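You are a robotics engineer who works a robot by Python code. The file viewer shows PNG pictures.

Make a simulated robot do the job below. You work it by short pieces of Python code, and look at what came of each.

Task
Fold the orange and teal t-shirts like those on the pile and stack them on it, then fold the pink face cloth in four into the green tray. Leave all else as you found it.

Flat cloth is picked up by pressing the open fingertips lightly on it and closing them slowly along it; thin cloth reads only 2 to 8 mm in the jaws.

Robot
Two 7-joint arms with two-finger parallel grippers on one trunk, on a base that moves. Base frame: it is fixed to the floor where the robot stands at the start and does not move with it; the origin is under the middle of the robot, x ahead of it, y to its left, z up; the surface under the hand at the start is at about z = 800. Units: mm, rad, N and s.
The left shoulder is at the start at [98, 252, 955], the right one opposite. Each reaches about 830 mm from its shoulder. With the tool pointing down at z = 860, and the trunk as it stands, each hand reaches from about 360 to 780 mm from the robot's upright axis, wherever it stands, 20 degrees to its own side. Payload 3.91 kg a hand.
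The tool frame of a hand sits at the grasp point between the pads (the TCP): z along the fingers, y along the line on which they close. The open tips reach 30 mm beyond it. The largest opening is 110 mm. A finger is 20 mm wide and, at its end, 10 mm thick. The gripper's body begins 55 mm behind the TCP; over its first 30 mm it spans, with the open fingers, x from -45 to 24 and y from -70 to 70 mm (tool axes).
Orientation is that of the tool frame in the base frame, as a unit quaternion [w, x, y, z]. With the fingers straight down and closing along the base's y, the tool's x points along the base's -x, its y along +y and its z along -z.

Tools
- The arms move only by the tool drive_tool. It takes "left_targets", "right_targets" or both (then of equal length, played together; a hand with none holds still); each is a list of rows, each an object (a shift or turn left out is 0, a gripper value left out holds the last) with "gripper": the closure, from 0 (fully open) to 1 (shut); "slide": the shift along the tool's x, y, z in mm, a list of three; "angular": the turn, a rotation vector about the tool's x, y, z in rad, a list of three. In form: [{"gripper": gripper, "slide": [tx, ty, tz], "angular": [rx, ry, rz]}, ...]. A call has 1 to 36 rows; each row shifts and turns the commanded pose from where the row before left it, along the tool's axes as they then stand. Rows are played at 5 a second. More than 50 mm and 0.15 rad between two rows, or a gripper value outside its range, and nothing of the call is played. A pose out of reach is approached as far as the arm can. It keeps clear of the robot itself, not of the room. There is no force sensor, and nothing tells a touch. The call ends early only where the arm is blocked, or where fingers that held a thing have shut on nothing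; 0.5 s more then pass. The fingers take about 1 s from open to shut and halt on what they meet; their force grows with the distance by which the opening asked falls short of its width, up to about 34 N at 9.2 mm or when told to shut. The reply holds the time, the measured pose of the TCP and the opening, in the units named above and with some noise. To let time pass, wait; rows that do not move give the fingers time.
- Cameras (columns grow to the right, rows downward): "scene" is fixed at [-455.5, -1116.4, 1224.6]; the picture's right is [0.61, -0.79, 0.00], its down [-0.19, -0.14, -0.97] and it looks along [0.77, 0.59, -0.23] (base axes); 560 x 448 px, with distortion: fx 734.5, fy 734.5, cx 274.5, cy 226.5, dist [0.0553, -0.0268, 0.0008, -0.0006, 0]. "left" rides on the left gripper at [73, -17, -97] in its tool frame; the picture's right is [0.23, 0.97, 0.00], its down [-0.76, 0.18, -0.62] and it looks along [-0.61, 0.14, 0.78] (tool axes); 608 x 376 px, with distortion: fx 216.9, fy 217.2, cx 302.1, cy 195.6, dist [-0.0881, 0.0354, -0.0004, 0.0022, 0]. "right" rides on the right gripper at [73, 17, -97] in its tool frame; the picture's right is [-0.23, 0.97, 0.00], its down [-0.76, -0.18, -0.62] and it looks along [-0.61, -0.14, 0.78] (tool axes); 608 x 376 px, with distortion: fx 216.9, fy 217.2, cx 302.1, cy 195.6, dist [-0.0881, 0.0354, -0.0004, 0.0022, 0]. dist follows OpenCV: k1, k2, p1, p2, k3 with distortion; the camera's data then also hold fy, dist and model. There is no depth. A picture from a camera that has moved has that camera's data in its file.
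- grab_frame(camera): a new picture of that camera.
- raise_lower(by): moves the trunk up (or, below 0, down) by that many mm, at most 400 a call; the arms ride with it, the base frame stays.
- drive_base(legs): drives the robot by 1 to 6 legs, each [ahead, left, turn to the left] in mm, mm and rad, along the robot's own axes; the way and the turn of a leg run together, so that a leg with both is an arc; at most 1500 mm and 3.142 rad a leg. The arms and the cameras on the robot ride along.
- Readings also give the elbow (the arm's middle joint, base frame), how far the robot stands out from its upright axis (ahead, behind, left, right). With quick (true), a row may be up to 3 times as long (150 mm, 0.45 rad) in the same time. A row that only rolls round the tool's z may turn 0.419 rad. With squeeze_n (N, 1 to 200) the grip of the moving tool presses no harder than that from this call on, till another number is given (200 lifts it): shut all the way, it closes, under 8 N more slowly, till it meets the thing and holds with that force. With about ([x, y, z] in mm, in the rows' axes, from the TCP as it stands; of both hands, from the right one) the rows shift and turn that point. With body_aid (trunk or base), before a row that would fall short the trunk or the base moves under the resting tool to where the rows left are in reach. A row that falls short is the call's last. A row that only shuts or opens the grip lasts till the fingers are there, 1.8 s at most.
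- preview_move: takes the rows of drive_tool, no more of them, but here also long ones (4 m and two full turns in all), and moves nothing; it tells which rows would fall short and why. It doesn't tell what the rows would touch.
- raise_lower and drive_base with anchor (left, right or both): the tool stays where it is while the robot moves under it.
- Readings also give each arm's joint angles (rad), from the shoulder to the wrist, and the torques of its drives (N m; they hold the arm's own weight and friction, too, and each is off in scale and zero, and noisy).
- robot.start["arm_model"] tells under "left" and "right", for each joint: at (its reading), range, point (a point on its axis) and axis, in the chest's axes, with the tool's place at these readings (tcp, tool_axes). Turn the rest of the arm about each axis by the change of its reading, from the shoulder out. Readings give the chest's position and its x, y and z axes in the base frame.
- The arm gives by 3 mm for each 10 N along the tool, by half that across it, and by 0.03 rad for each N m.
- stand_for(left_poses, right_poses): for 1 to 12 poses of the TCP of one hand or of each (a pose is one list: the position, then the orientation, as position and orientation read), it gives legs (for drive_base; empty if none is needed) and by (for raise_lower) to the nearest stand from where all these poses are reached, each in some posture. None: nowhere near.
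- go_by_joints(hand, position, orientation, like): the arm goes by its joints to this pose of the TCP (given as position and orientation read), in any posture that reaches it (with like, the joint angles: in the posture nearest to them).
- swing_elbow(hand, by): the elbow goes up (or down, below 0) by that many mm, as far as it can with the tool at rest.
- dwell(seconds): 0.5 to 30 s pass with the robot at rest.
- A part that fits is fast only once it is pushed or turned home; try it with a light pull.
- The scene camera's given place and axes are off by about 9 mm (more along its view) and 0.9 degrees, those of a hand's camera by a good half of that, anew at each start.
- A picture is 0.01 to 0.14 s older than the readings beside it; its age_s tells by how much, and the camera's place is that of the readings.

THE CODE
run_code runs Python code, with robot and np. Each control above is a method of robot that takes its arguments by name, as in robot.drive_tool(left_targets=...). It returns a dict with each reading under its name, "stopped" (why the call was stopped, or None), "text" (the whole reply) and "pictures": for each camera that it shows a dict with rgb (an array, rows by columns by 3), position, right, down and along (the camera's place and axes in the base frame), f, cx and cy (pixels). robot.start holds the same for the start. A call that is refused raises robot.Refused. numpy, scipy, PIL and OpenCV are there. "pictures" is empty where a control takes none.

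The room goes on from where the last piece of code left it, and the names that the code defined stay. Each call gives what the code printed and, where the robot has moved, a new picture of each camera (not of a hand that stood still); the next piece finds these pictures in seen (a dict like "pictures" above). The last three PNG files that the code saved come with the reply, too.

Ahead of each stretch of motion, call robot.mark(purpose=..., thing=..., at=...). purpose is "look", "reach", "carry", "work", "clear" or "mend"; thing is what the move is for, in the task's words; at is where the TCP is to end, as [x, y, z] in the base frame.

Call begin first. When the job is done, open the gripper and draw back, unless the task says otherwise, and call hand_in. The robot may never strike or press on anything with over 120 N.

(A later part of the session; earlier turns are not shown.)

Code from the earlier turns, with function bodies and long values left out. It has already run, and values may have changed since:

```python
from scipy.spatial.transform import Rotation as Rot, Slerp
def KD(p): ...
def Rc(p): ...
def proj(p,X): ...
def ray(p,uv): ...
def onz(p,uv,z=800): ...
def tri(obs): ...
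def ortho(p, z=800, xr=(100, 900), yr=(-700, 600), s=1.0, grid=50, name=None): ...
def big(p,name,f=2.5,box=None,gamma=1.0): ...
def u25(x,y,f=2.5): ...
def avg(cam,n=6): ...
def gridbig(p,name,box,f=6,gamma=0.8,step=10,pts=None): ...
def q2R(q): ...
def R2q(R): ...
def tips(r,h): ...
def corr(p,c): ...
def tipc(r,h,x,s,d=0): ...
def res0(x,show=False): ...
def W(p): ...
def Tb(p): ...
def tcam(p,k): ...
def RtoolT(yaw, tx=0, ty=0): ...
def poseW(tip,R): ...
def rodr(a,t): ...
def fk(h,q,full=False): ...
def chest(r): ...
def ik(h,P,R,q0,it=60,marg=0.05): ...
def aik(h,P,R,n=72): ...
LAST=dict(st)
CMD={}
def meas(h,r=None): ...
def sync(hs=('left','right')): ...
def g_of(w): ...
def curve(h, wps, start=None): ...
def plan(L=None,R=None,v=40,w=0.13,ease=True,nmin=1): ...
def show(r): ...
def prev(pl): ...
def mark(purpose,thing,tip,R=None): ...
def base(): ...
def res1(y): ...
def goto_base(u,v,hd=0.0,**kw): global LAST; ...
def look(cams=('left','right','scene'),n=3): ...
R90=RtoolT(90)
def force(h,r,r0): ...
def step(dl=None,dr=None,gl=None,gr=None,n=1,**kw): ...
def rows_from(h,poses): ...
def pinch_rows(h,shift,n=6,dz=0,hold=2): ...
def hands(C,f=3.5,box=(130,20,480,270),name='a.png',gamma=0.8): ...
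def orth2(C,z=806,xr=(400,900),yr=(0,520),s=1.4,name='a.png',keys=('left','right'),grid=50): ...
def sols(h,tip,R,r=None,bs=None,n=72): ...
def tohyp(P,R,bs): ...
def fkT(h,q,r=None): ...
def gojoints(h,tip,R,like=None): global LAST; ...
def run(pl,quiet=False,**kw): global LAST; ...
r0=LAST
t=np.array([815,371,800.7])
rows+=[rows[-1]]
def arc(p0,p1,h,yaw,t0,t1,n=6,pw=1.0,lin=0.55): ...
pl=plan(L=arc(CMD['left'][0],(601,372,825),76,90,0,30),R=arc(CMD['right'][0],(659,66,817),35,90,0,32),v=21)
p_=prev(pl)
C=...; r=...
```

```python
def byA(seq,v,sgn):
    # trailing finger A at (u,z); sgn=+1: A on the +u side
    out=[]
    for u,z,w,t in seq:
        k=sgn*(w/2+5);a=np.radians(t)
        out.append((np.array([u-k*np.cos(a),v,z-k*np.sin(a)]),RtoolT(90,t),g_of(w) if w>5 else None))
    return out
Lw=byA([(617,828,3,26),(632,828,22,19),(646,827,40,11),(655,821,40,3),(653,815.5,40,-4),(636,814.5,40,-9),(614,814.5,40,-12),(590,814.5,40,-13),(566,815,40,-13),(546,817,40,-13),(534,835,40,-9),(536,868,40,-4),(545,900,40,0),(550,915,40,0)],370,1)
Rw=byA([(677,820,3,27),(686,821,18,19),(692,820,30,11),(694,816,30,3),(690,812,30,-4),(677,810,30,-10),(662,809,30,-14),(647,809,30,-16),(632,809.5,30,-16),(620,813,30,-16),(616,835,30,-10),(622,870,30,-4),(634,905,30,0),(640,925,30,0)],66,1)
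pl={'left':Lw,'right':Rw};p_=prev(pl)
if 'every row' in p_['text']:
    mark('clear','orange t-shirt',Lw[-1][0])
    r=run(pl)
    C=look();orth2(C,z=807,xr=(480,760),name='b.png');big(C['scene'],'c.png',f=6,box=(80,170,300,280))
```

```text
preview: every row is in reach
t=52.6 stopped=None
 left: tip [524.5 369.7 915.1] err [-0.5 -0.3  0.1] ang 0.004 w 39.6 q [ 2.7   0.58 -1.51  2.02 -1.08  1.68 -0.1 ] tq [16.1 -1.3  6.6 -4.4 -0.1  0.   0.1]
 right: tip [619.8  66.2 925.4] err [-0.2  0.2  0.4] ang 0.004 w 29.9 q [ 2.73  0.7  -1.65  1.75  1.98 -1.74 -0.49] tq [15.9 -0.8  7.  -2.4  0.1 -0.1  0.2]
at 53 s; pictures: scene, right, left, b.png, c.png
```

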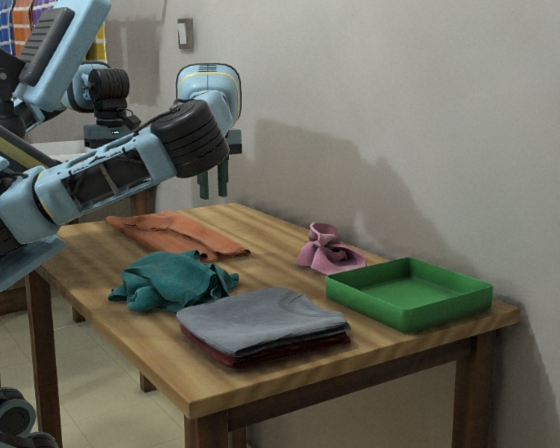

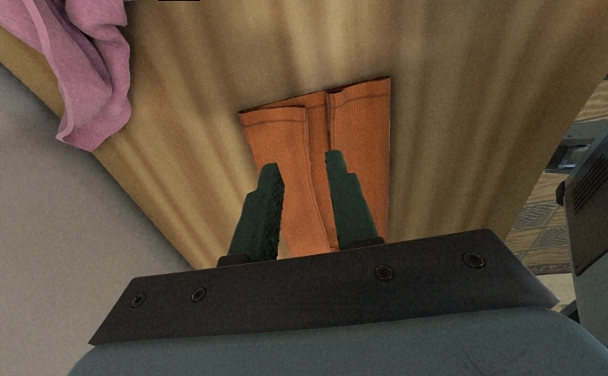

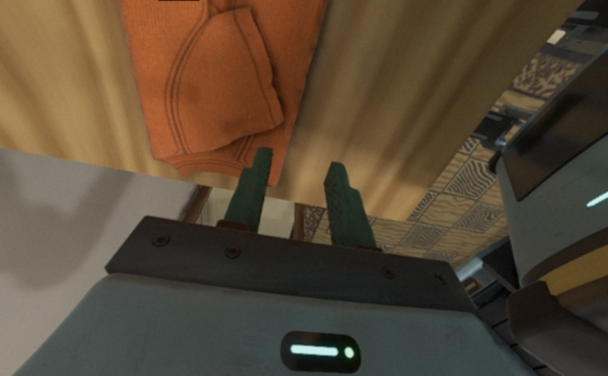

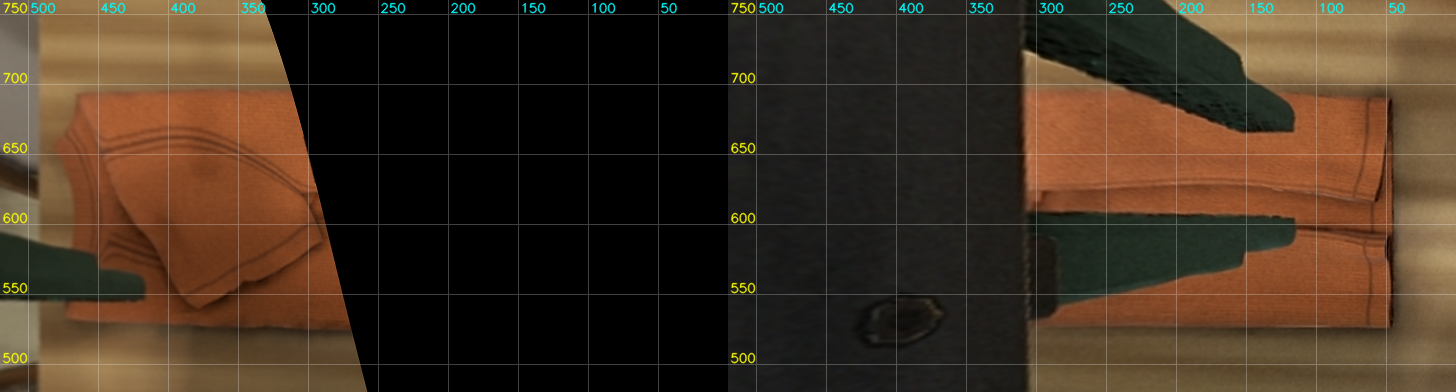

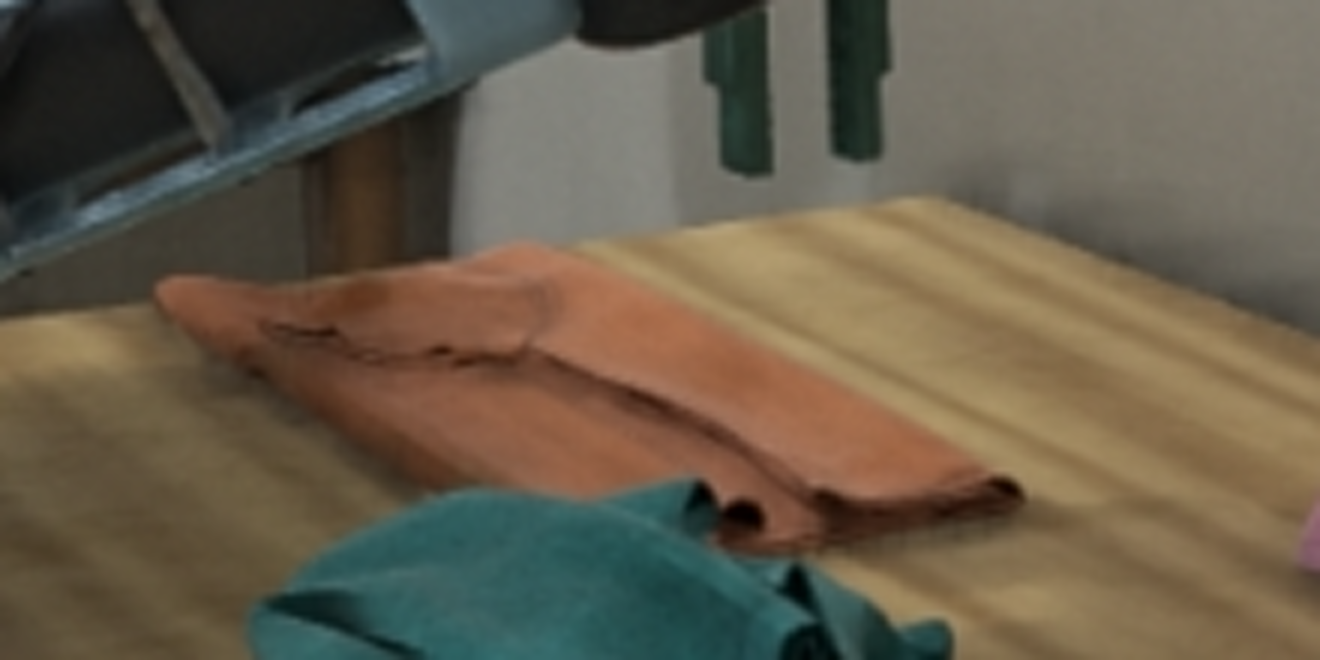

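```python
mark('reach','orange t-shirt',(611,425,815))
r=goto_base(12,232,0.003)
def turnrows(pL,pR,mid1,ang,n,y0=90,grow=3):
    pL=np.array(pL,float);pR=np.array(pR,float);m0=(pL+pR)/2;out={'left':[],'right':[]}
    wt=np.ones(n);wt[0]=wt[-1]=0.5
    for f in np.cumsum(wt)/wt.sum():
        m=m0.copy();m[:2]+=(np.array(mid1)-m0[:2])*f;Rz=Rot.from_euler('z',ang*f,degrees=True).as_matrix()
        for h,p in(('left',pL),('right',pR)):
            d=p-m0;d2=d.copy();d2[:2]*=1+grow/2*f/np.linalg.norm(d[:2])
            out[h].append((m+Rz@d2,RtoolT(y0+ang*f),None))
    return out
app=plan(L=[((560,405,890),R90,g_of(80)),((611,425,845),R90,g_of(94)),((611,425,818),R90,None)],R=[((580,90,890),R90,g_of(80)),((609,110,845),R90,g_of(94)),((609,110,816),R90,None)],v=[42,36,25])
tw=turnrows((611,425,804),(609,110,802),(484,230),90,20)
p_=prev({h:app[h]+tw[h] for h in app})
```

```text
t=54.1 stopped=None
 left: tip [423.3 348.6 915.2] err [0. 0. 0.] ang 0.000 w 39.6 q [ 2.7   0.58 -1.51  2.02 -1.08  1.68 -0.1 ] tq [15.4 -0.8  6.6 -4.4 -0.1  0.   0. ]
 right: tip [517.4  44.6 925.4] err [0. 0. 0.] ang 0.000 w 29.9 q [ 2.73  0.7  -1.65  1.75  1.98 -1.74 -0.49] tq [14.9 -1.3  7.  -2.1  0.1 -0.   0.2]
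base [  5.961 237.988   0.007]
preview: every row is in reach
at 54 s; pictures: scene, right, left
```

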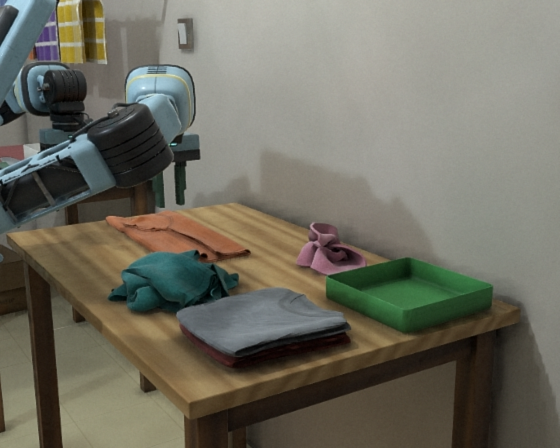

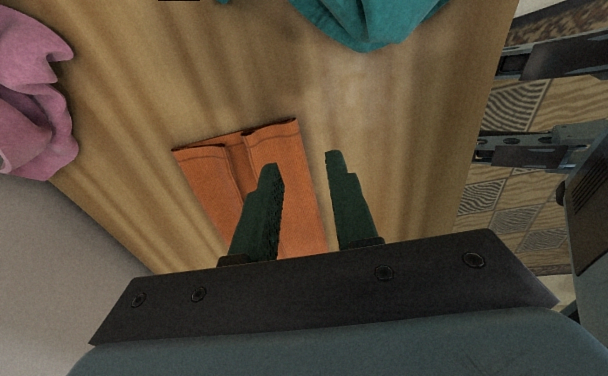

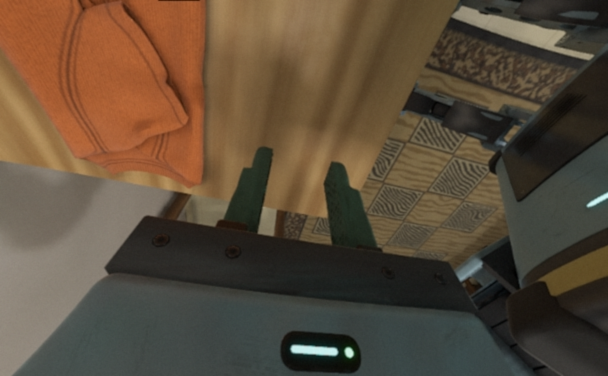

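```python
def rf(x_,y_,z_):
    b=base();return np.array([b[0]+x_,b[1]+y_,z_])
def pv(Ls,Rs):
    r=robot.preview_move(left_targets=rows_from('left',[(p,R,None) for p,R in Ls]),right_targets=rows_from('right',[(p,R,None) for p,R in Rs]));print(r['text'])
def pair(x_,hw,z_,tx,ty,y0=0): return (rf(x_,y0+hw,z_),RtoolT(90,tx,ty)),(rf(x_,y0-hw,z_),RtoolT(90,tx,-ty))
for ty in(0,5,9):
    seq=[pair(600,120,880,0,ty),pair(685,62,803,0,ty),pair(580,62,900,10,ty),pair(450,62,825,25,ty)]
    print(ty,end=' ');pv([s[0] for s in seq],[s[1] for s in seq])
for ty in(8,15):
    seq=[pair(560,100,880,20,ty),pair(560,62,806,50,ty),pair(580,62,806,85,ty),pair(580,62,1000,50,ty),pair(500,62,1120,20,ty),pair(450,62,1060,0,ty),pair(560,62,870,-25,ty)]
    print(ty,end=' ');pv([s[0] for s in seq],[s[1] for s in seq])
```

```text
0 every row is in reach
5 every row is in reach
9 every row is in reach
8 left hand would fall short: row 3 (row 3: joint 3, 5 at its end (1 is at the shoulder); short by 4.0 mm and 0.087 rad; another posture of the arm reaches the last pose; with body_aid the robot looks for a place from which the rows are in reach)
15 left hand would fall short: row 3, 4 (row 3: joint 5 at its end (1 is at the shoulder); short by 12.0 mm and 0.349 rad; another posture of the arm reaches the last pose; with body_aid the robot looks for a place from which the rows are in reach)
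at 54 s; pictures: scene
```

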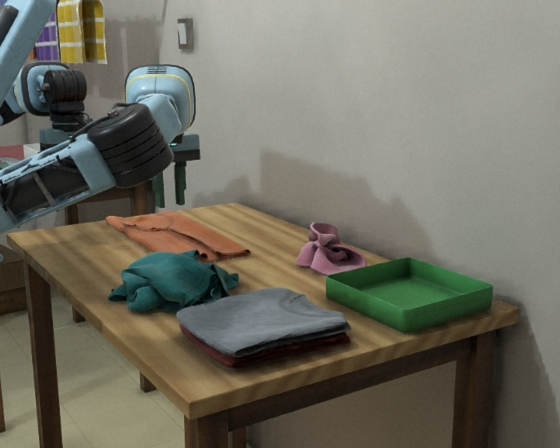

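```python
for tx,ty,x_ in((65,8,580),(72,8,580),(65,12,620),(75,10,680)):
    seq=[pair(560,100,880,20,ty),pair(x_,62,830,45,ty),pair(x_,62,800,tx,ty),pair(580,62,1000,50,ty),pair(500,62,1120,20,ty),pair(450,62,1060,0,ty),pair(560,62,870,-25,ty)]
    print(tx,ty,x_,end=' ');pv([s[0] for s in seq],[s[1] for s in seq])
seq=[pair(600,120,880,0,0),pair(600,35,850,0,0)];pv([s[0] for s in seq],[s[1] for s in seq])
seq=[pair(600,120,880,0,0),pair(600,52,850,0,0)];pv([s[0] for s in seq],[s[1] for s in seq])
```

```text
65 8 580 every row is in reach
72 8 580 every row is in reach
65 12 620 every row is in reach
75 10 680 left hand would fall short: row 3 (row 3: joint 5 at its end (1 is at the shoulder); short by 9.0 mm and 0.105 rad; another posture of the arm reaches the last pose; with body_aid the robot looks for a place from which the rows are in reach)
right hand would fall short: row 2 (row 2: the arm would meet the other arm; short by 18.0 mm and 0.0 rad; another posture of the arm reaches the last pose; with body_aid the robot looks for a place from which the rows are in reach)
every row is in reach
at 54 s; pictures: scene
```

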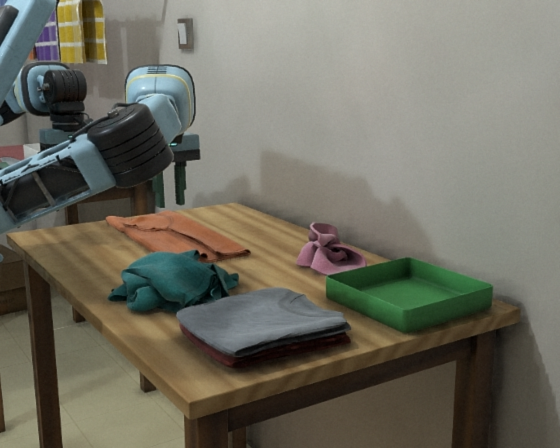

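```python
mark('reach','orange t-shirt',(611,425,805))
for h,z in(('left',804.3),('right',802.3)):
    t=app[h][-1][0].copy();app[h]=app[h]+[(np.r_[t[:2],z+5],R90,None),(np.r_[t[:2],z],R90,None)]
r=run(app)
C=look();hands(C,f=2.4,box=(140,20,460,260))
```

```text
t=57.0 stopped=None
 left: tip [611.  424.7 806.4] err [ 0.  -0.3  2.1] ang 0.004 w 95.0 q [ 2.44  0.57 -1.66  1.47 -1.4   1.6  -0.68] tq [18.5 -1.7  5.8 -2.5  0.   0.1 -0. ]
 right: tip [608.6 110.2 803.3] err [-0.4  0.2  1. ] ang 0.005 w 93.6 q [ 2.48  0.44 -1.74  1.43  1.8  -1.54 -0.59] tq [17.2  0.4  6.  -1.3  0.1 -0.1  0.2]
at 57 s; pictures: scene, right, left, a.png
```

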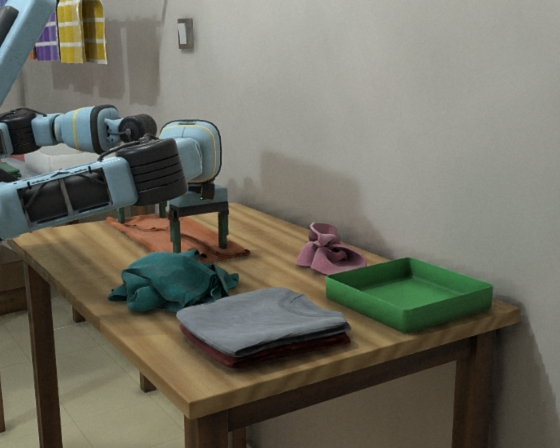

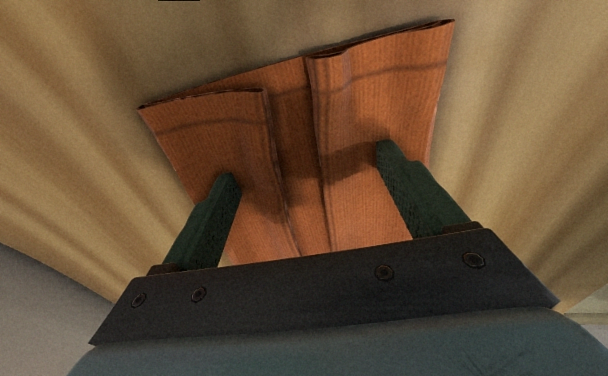

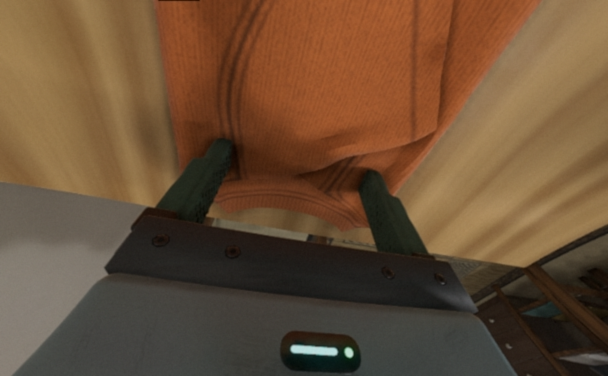

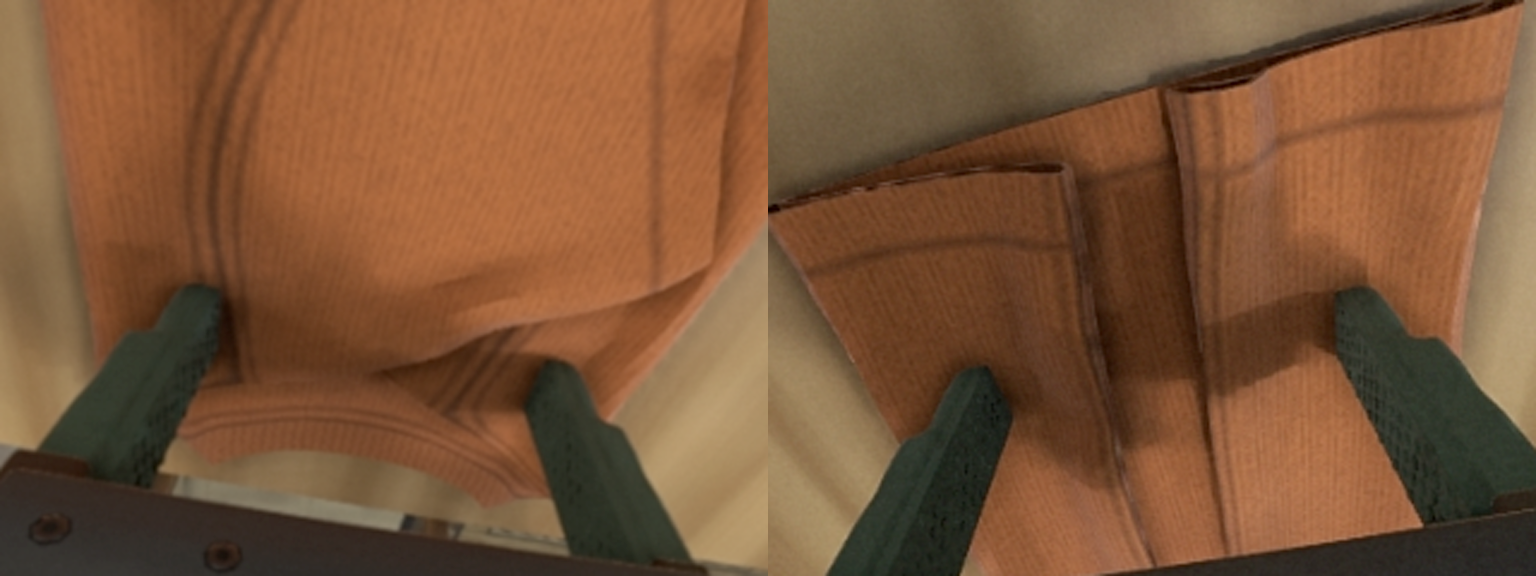

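```python
mark('work','orange t-shirt',(326,232,805))
tw=turnrows((611,425,804.5),(609,110,801.6),(485,232),90,22)
r=run(tw)
C=look();hands(C,f=2.4,box=(140,20,460,260));big(C['scene'],'c.png',f=5,box=(0,170,280,320));orth2(C,z=806,xr=(240,760),yr=(60,400),name='b.png')
```

```text
t=61.8 stopped=None
 left: tip [325.7 233.1 805.8] err [-0.3  0.1  1.3] ang 0.005 w 94.3 q [ 2.65  0.19 -1.65  2.2  -1.24  1.34  1.95] tq [13.6  0.8  5.7 -3.4  0.  -0.2  0. ]
 right: tip [643.7 230.6 802.9] err [-0.3 -0.4  1.3] ang 0.002 w 93.6 q [ 2.4   0.04 -1.65  0.96  1.75 -1.6  -2.22] tq [18.2  0.7  5.  -0.2  0.2 -0.1  0.2]
at 62 s; pictures: scene, right, left, a.png, c.png, b.png
```

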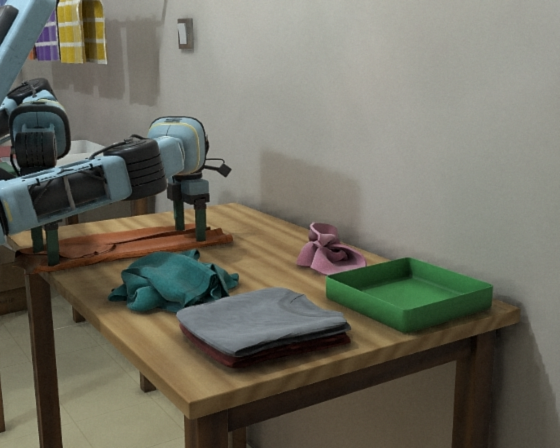

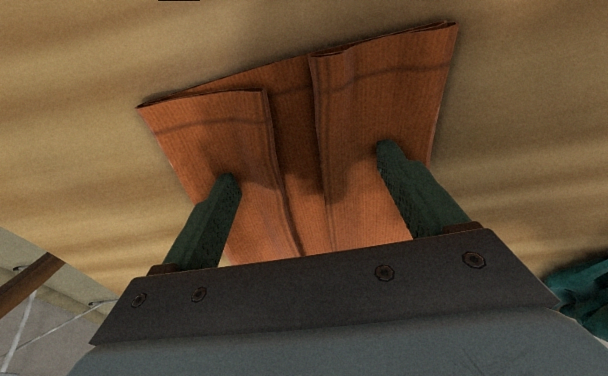

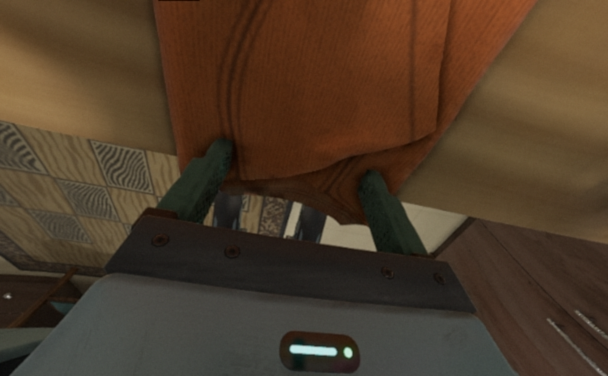

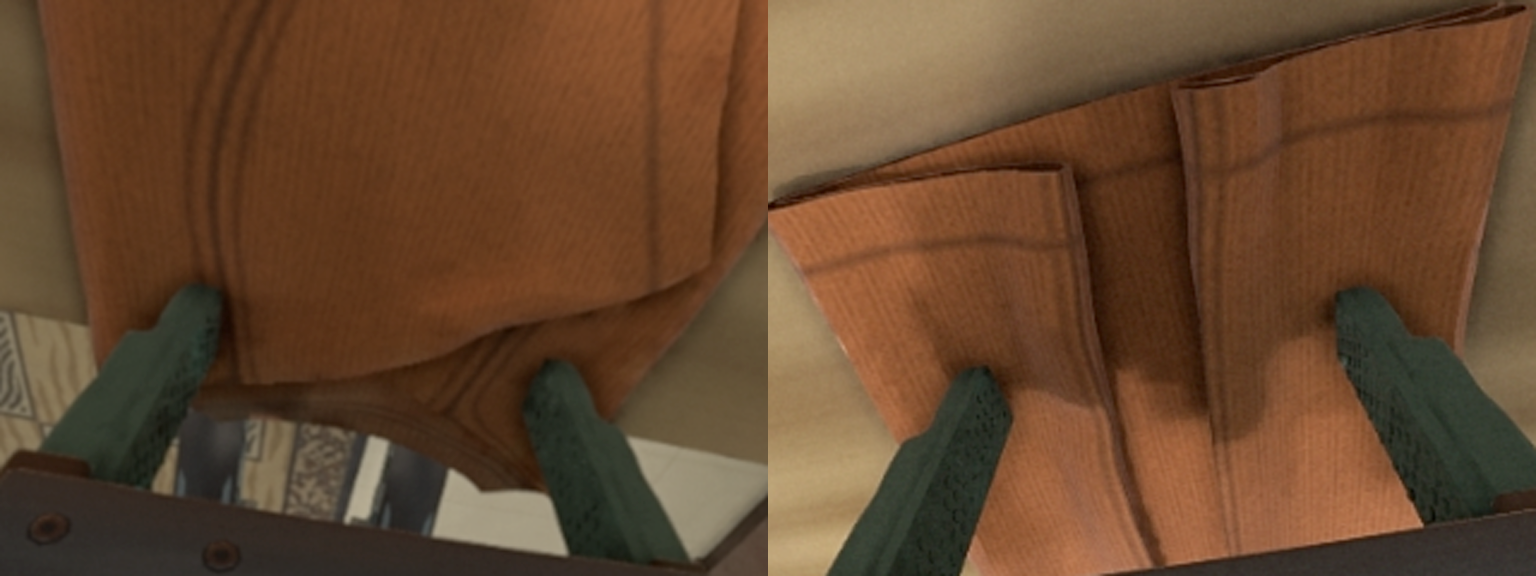

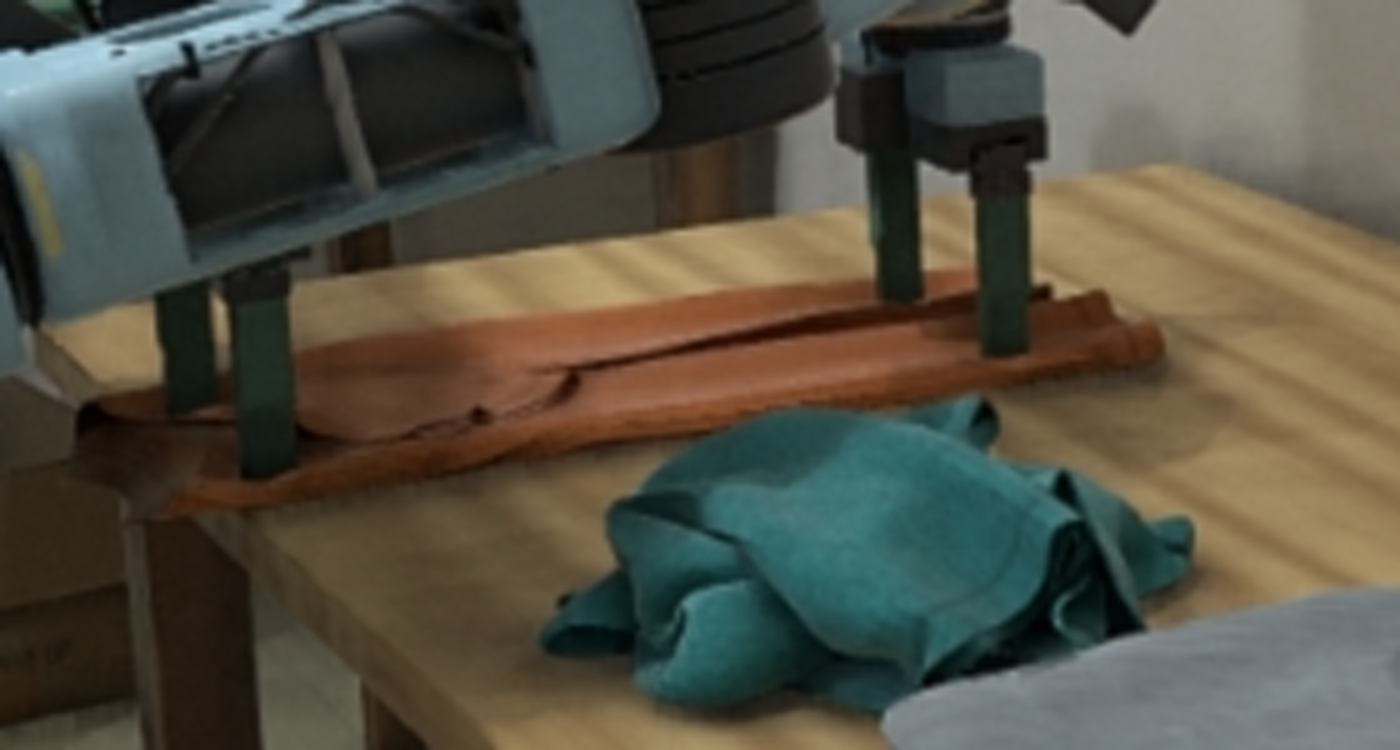

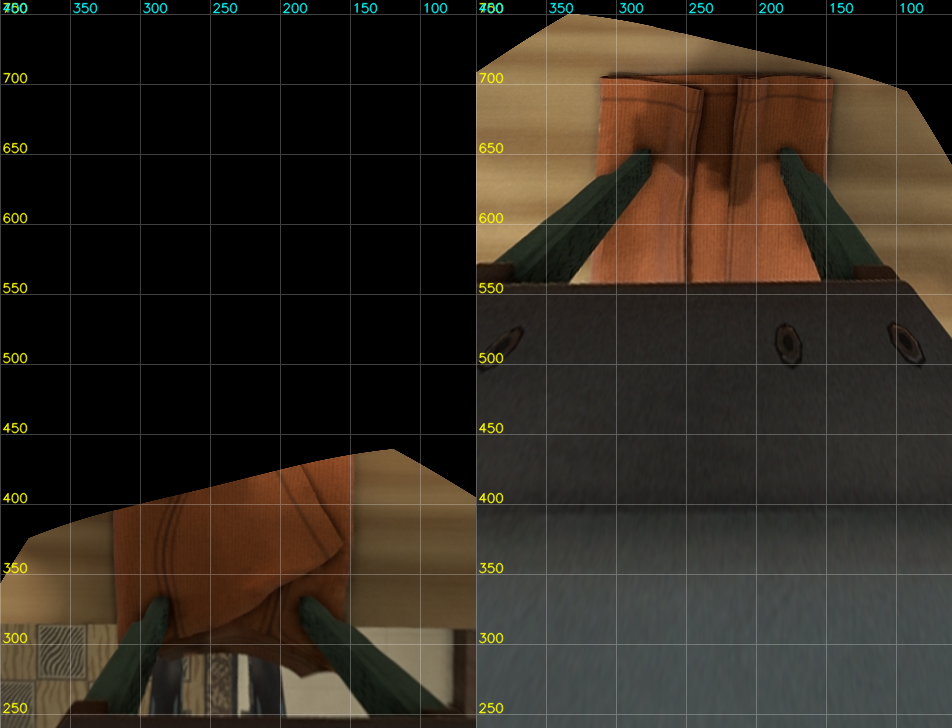

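```python
RLi=RtoolT(90,0,6);RRi=RtoolT(90,0,-6)
pl=plan(L=[((328,235,830),RtoolT(180),None),((430,300,885),RtoolT(140,0,2),g_of(70)),((600,312,875),RtoolT(95,0,6),g_of(42)),((672,292,840),RLi,g_of(42)),((677,290,816),RLi,None)],
        R=[((644,229,830),RtoolT(180),None),((655,180,865),RtoolT(140,0,-2),g_of(70)),((672,160,862),RtoolT(95,0,-6),g_of(42)),((677,168,835),RRi,g_of(42)),((677,170,815),RRi,None)],v=[25,44,44,36,22])
for h,z in(('left',804.8),('right',802.0)):
    t,R_,g=pl[h][-1];pl[h]=pl[h]+[(np.r_[t[:2],z+4],R_,None),(np.r_[t[:2],z],R_,None)]
p_=prev(pl);print(len(pl['left']))
if 'every row' in p_['text']:
    mark('reach','orange t-shirt',(677,290,805))
    r=run(pl)
    C=look();hands(C,f=2.4,box=(140,20,460,260))
```

```text
preview: every row is in reach
19
t=68.3 stopped=None
 left: tip [677.6 290.3 807.6] err [0.6 0.3 2.8] ang 0.007 w 42.1 q [ 2.32  0.13 -1.47  0.9  -1.5   1.63 -0.8 ] tq [19.9  0.4  4.  -1.2 -0.1  0.   0. ]
 right: tip [676.5 169.9 804.2] err [-0.5 -0.1  2.2] ang 0.004 w 42.1 q [ 2.42  0.18 -1.72  0.95  1.86 -1.51 -0.81] tq [18.3  1.8  4.6 -0.6  0.1 -0.1  0.2]
at 68 s; pictures: scene, right, left, a.png
```

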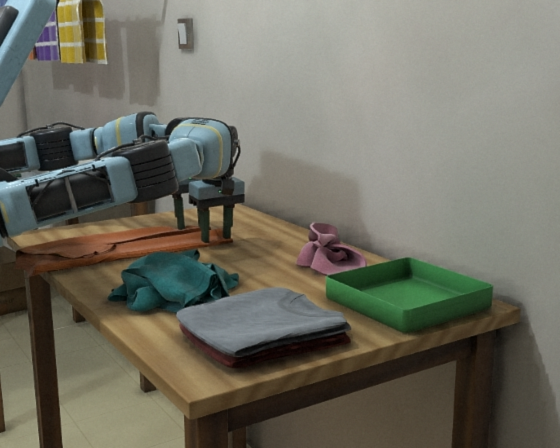

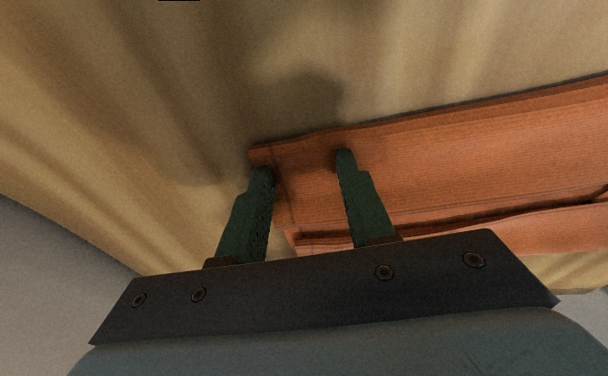

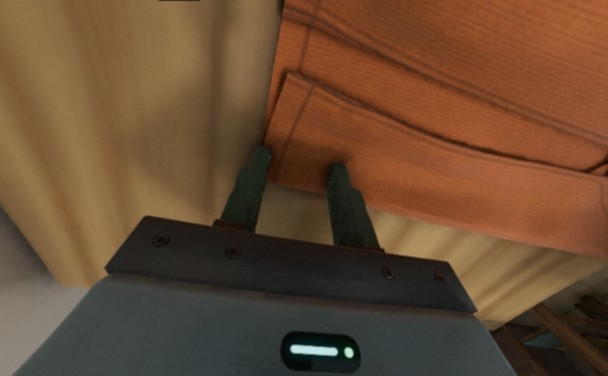

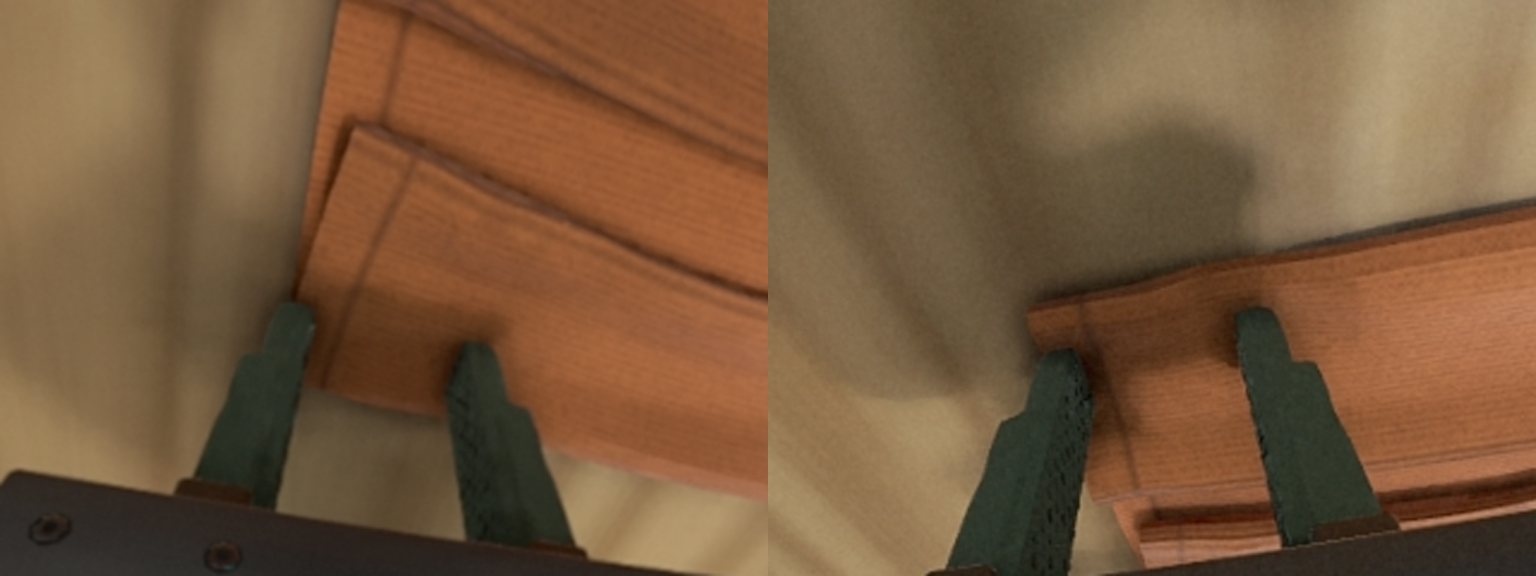

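```python
mark('reach','orange t-shirt',(660,290,805))
r=run({'left':pinch_rows('left',(-17,0,0),n=7,dz=0.3),'right':pinch_rows('right',(-17,0,0),n=7,dz=0)})
C=look();hands(C,f=3.6,box=(200,50,410,240))
```

```text
t=70.3 stopped=None
 left: tip [661.1 290.7 807.5] err [1.1 0.7 2.4] ang 0.006 w 8.6 q [ 2.32  0.18 -1.47  1.02 -1.5   1.63 -0.72] tq [20.4 -0.1  5.3 -1.6  0.2  0.3  0. ]
 right: tip [660.2 170.4 804. ] err [0.2 0.4 2. ] ang 0.007 w 7.6 q [ 2.43  0.23 -1.71  1.08  1.85 -1.5  -0.74] tq [17.5  1.3  5.  -0.8  0.4 -0.3  0.2]
at 70 s; pictures: scene, right, left, a.png
```

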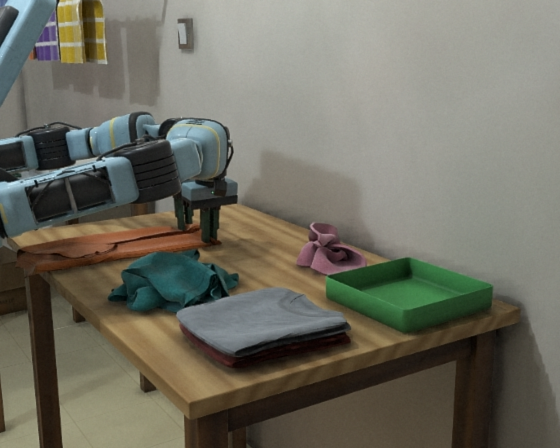

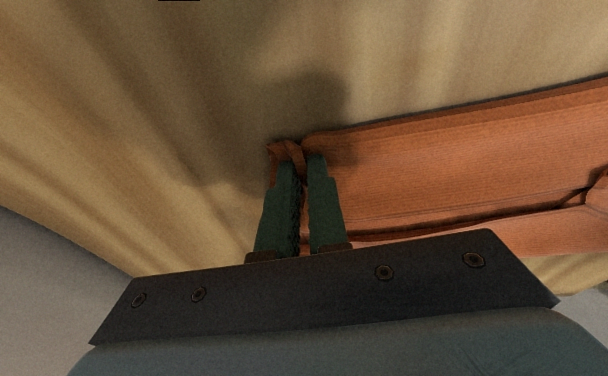

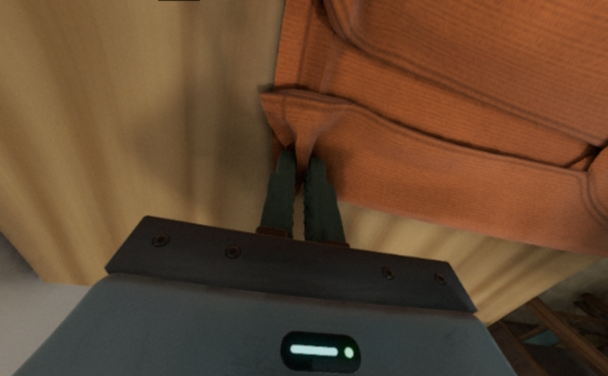

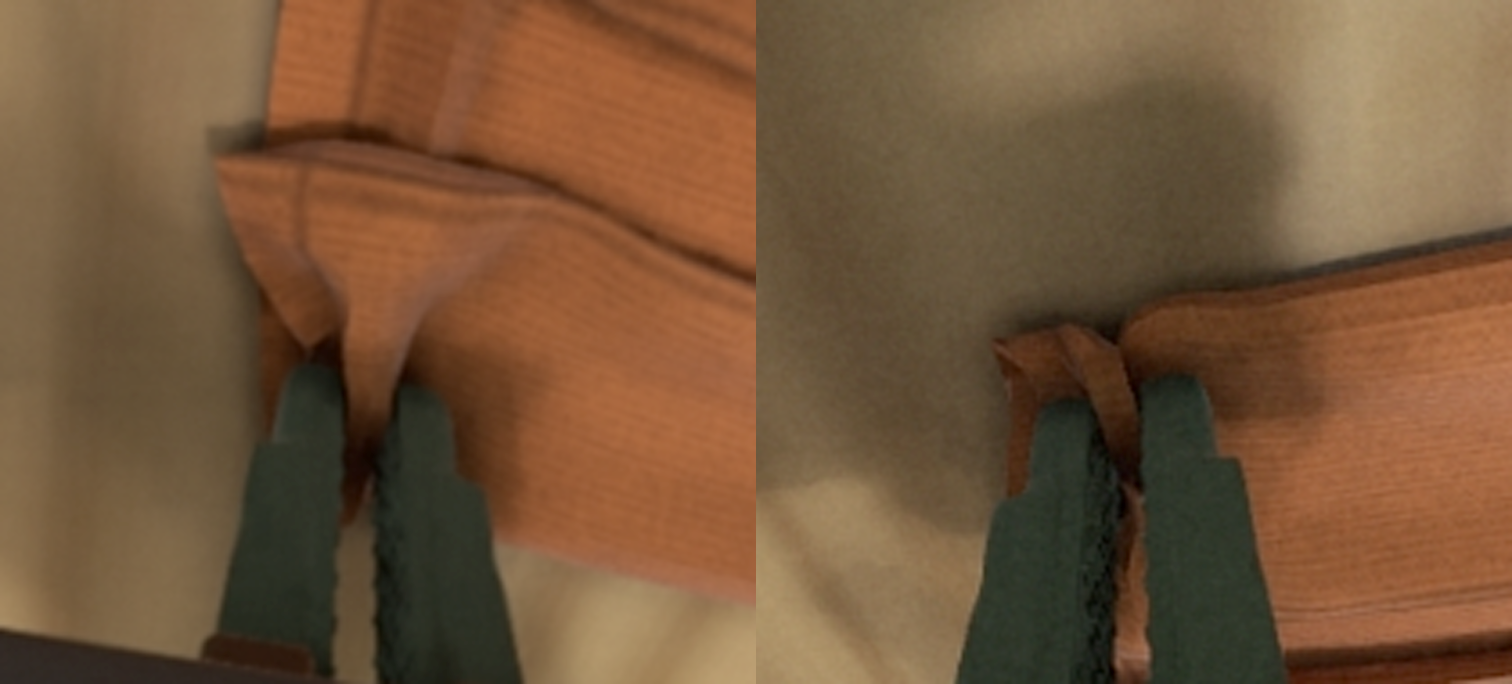

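```python
def both(seq,vL,vR,ty=6):
    return dict(L=[((u,vL,z+1.5),RtoolT(90,tx,ty),g) for u,z,tx,g in seq],R=[((u,vR,z-1.5),RtoolT(90,tx,-ty),g) for u,z,tx,g in seq])
pl=plan(**both([(640,832,2,None),(600,878,6,None),(555,918,10,None)],291,170),v=22)
mark('work','orange t-shirt',(333,291,830))
r=run(pl)
C=look();hands(C,f=2.4,box=(140,20,460,260));big(C['scene'],'c.png',f=5,box=(0,150,280,300))
```

```text
t=72.5 stopped=None
 left: tip [555.1 290.9 919.6] err [ 0.1 -0.1  0.1] ang 0.003 w 8.3 q [ 2.51  0.39 -1.38  1.63 -1.43  1.69 -0.31] tq [19.4 -0.3  7.6 -3.3 -0.1  0.1  0. ]
 right: tip [555.1 169.4 916.2] err [ 0.1 -0.6 -0.3] ang 0.002 w 3.6 q [ 2.67  0.45 -1.6   1.67  1.84 -1.53 -0.35] tq [16.7  0.9  6.8 -2.7  0.  -0.   0.1]
at 73 s; pictures: scene, right, left, a.png, c.png
```

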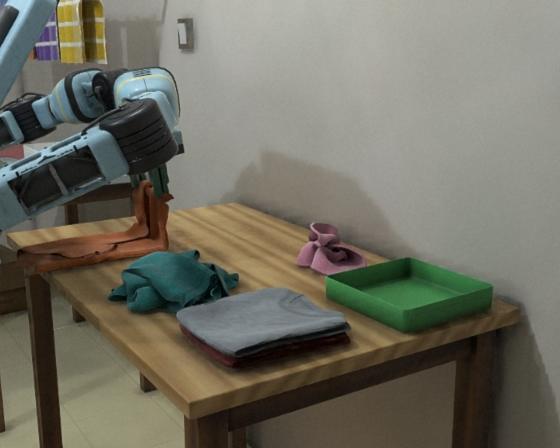

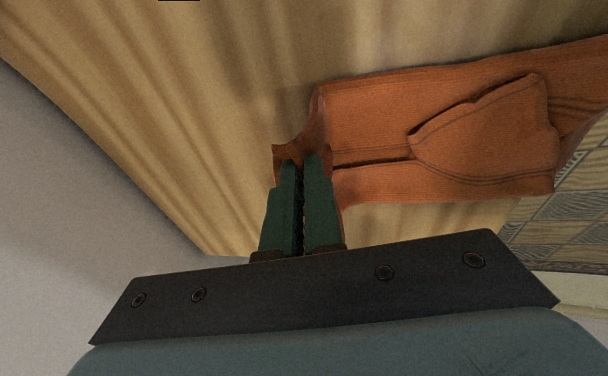

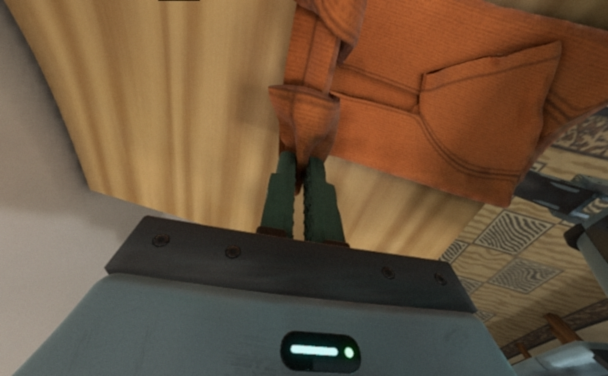

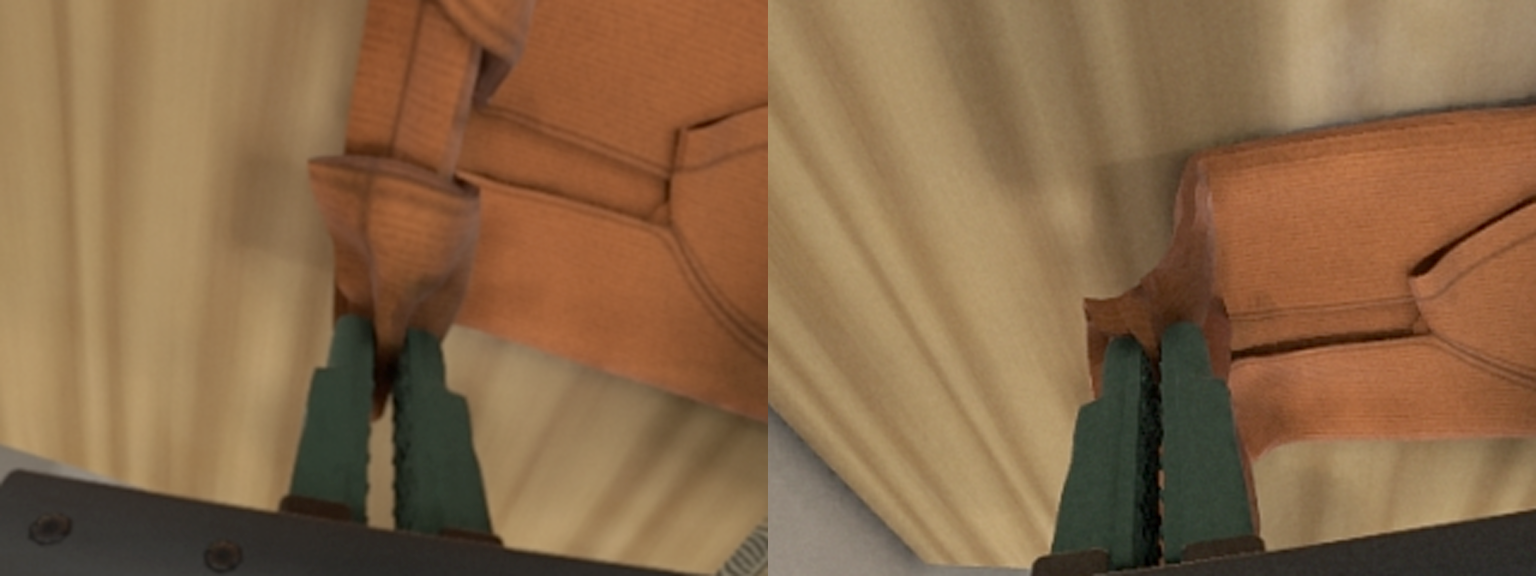

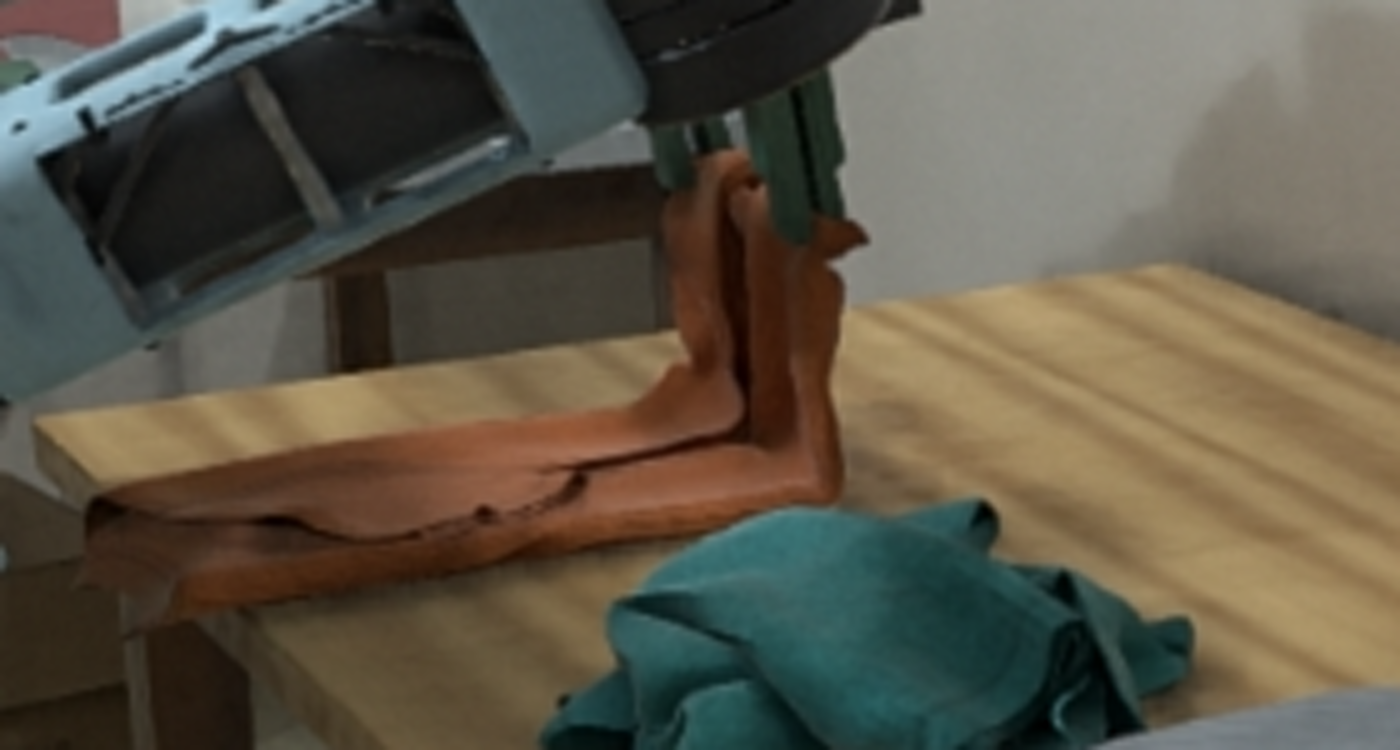

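```python
pl=plan(**both([(524,945,16,None),(497,964,22,None)],291,170),v=22,ease=False)
r=run(pl)
r=goto_base(-228,232,0.003,anchor='both')
C=look();hands(C,f=2.0,box=(200,20,608,260));big(C['scene'],'c.png',f=5,box=(0,130,280,300))
```

```text
t=73.9 stopped=None
 left: tip [497.6 291.5 965.2] err [ 0.6  0.5 -0.3] ang 0.004 w 7.9 q [ 2.62  0.45 -1.33  1.92 -1.47  1.7  -0.09] tq [16.2 -0.5  7.  -4.6 -0.3  0.1 -0. ]
 right: tip [497.5 169.7 961.6] err [ 0.5 -0.3 -0.9] ang 0.002 w 3.2 q [ 2.7   0.51 -1.42  1.96  1.72 -1.62 -0.1 ] tq [13.9  0.4  6.1 -3.3 -0.2  0.   0.1]
t=79.3 stopped=None
 left: tip [495.3 291.2 965.7] err [0. 0. 0.] ang 0.000 w 7.9 q [ 2.55  0.12 -1.41  0.86 -1.65  1.57 -0.85] tq [23.3  1.2  5.3 -1.6 -0.3 -0.2  0.1]
 right: tip [495.4 169.8 961.7] err [0. 0. 0.] ang 0.000 w 3.2 q [ 2.58  0.13 -1.5   0.86  1.58 -1.52 -0.85] tq [20.3  1.7  5.  -1.  -0.1  0.3  0.2]
base [-226.262  235.108   -0.005]
at 79 s; pictures: scene, right, left, a.png, c.png
```

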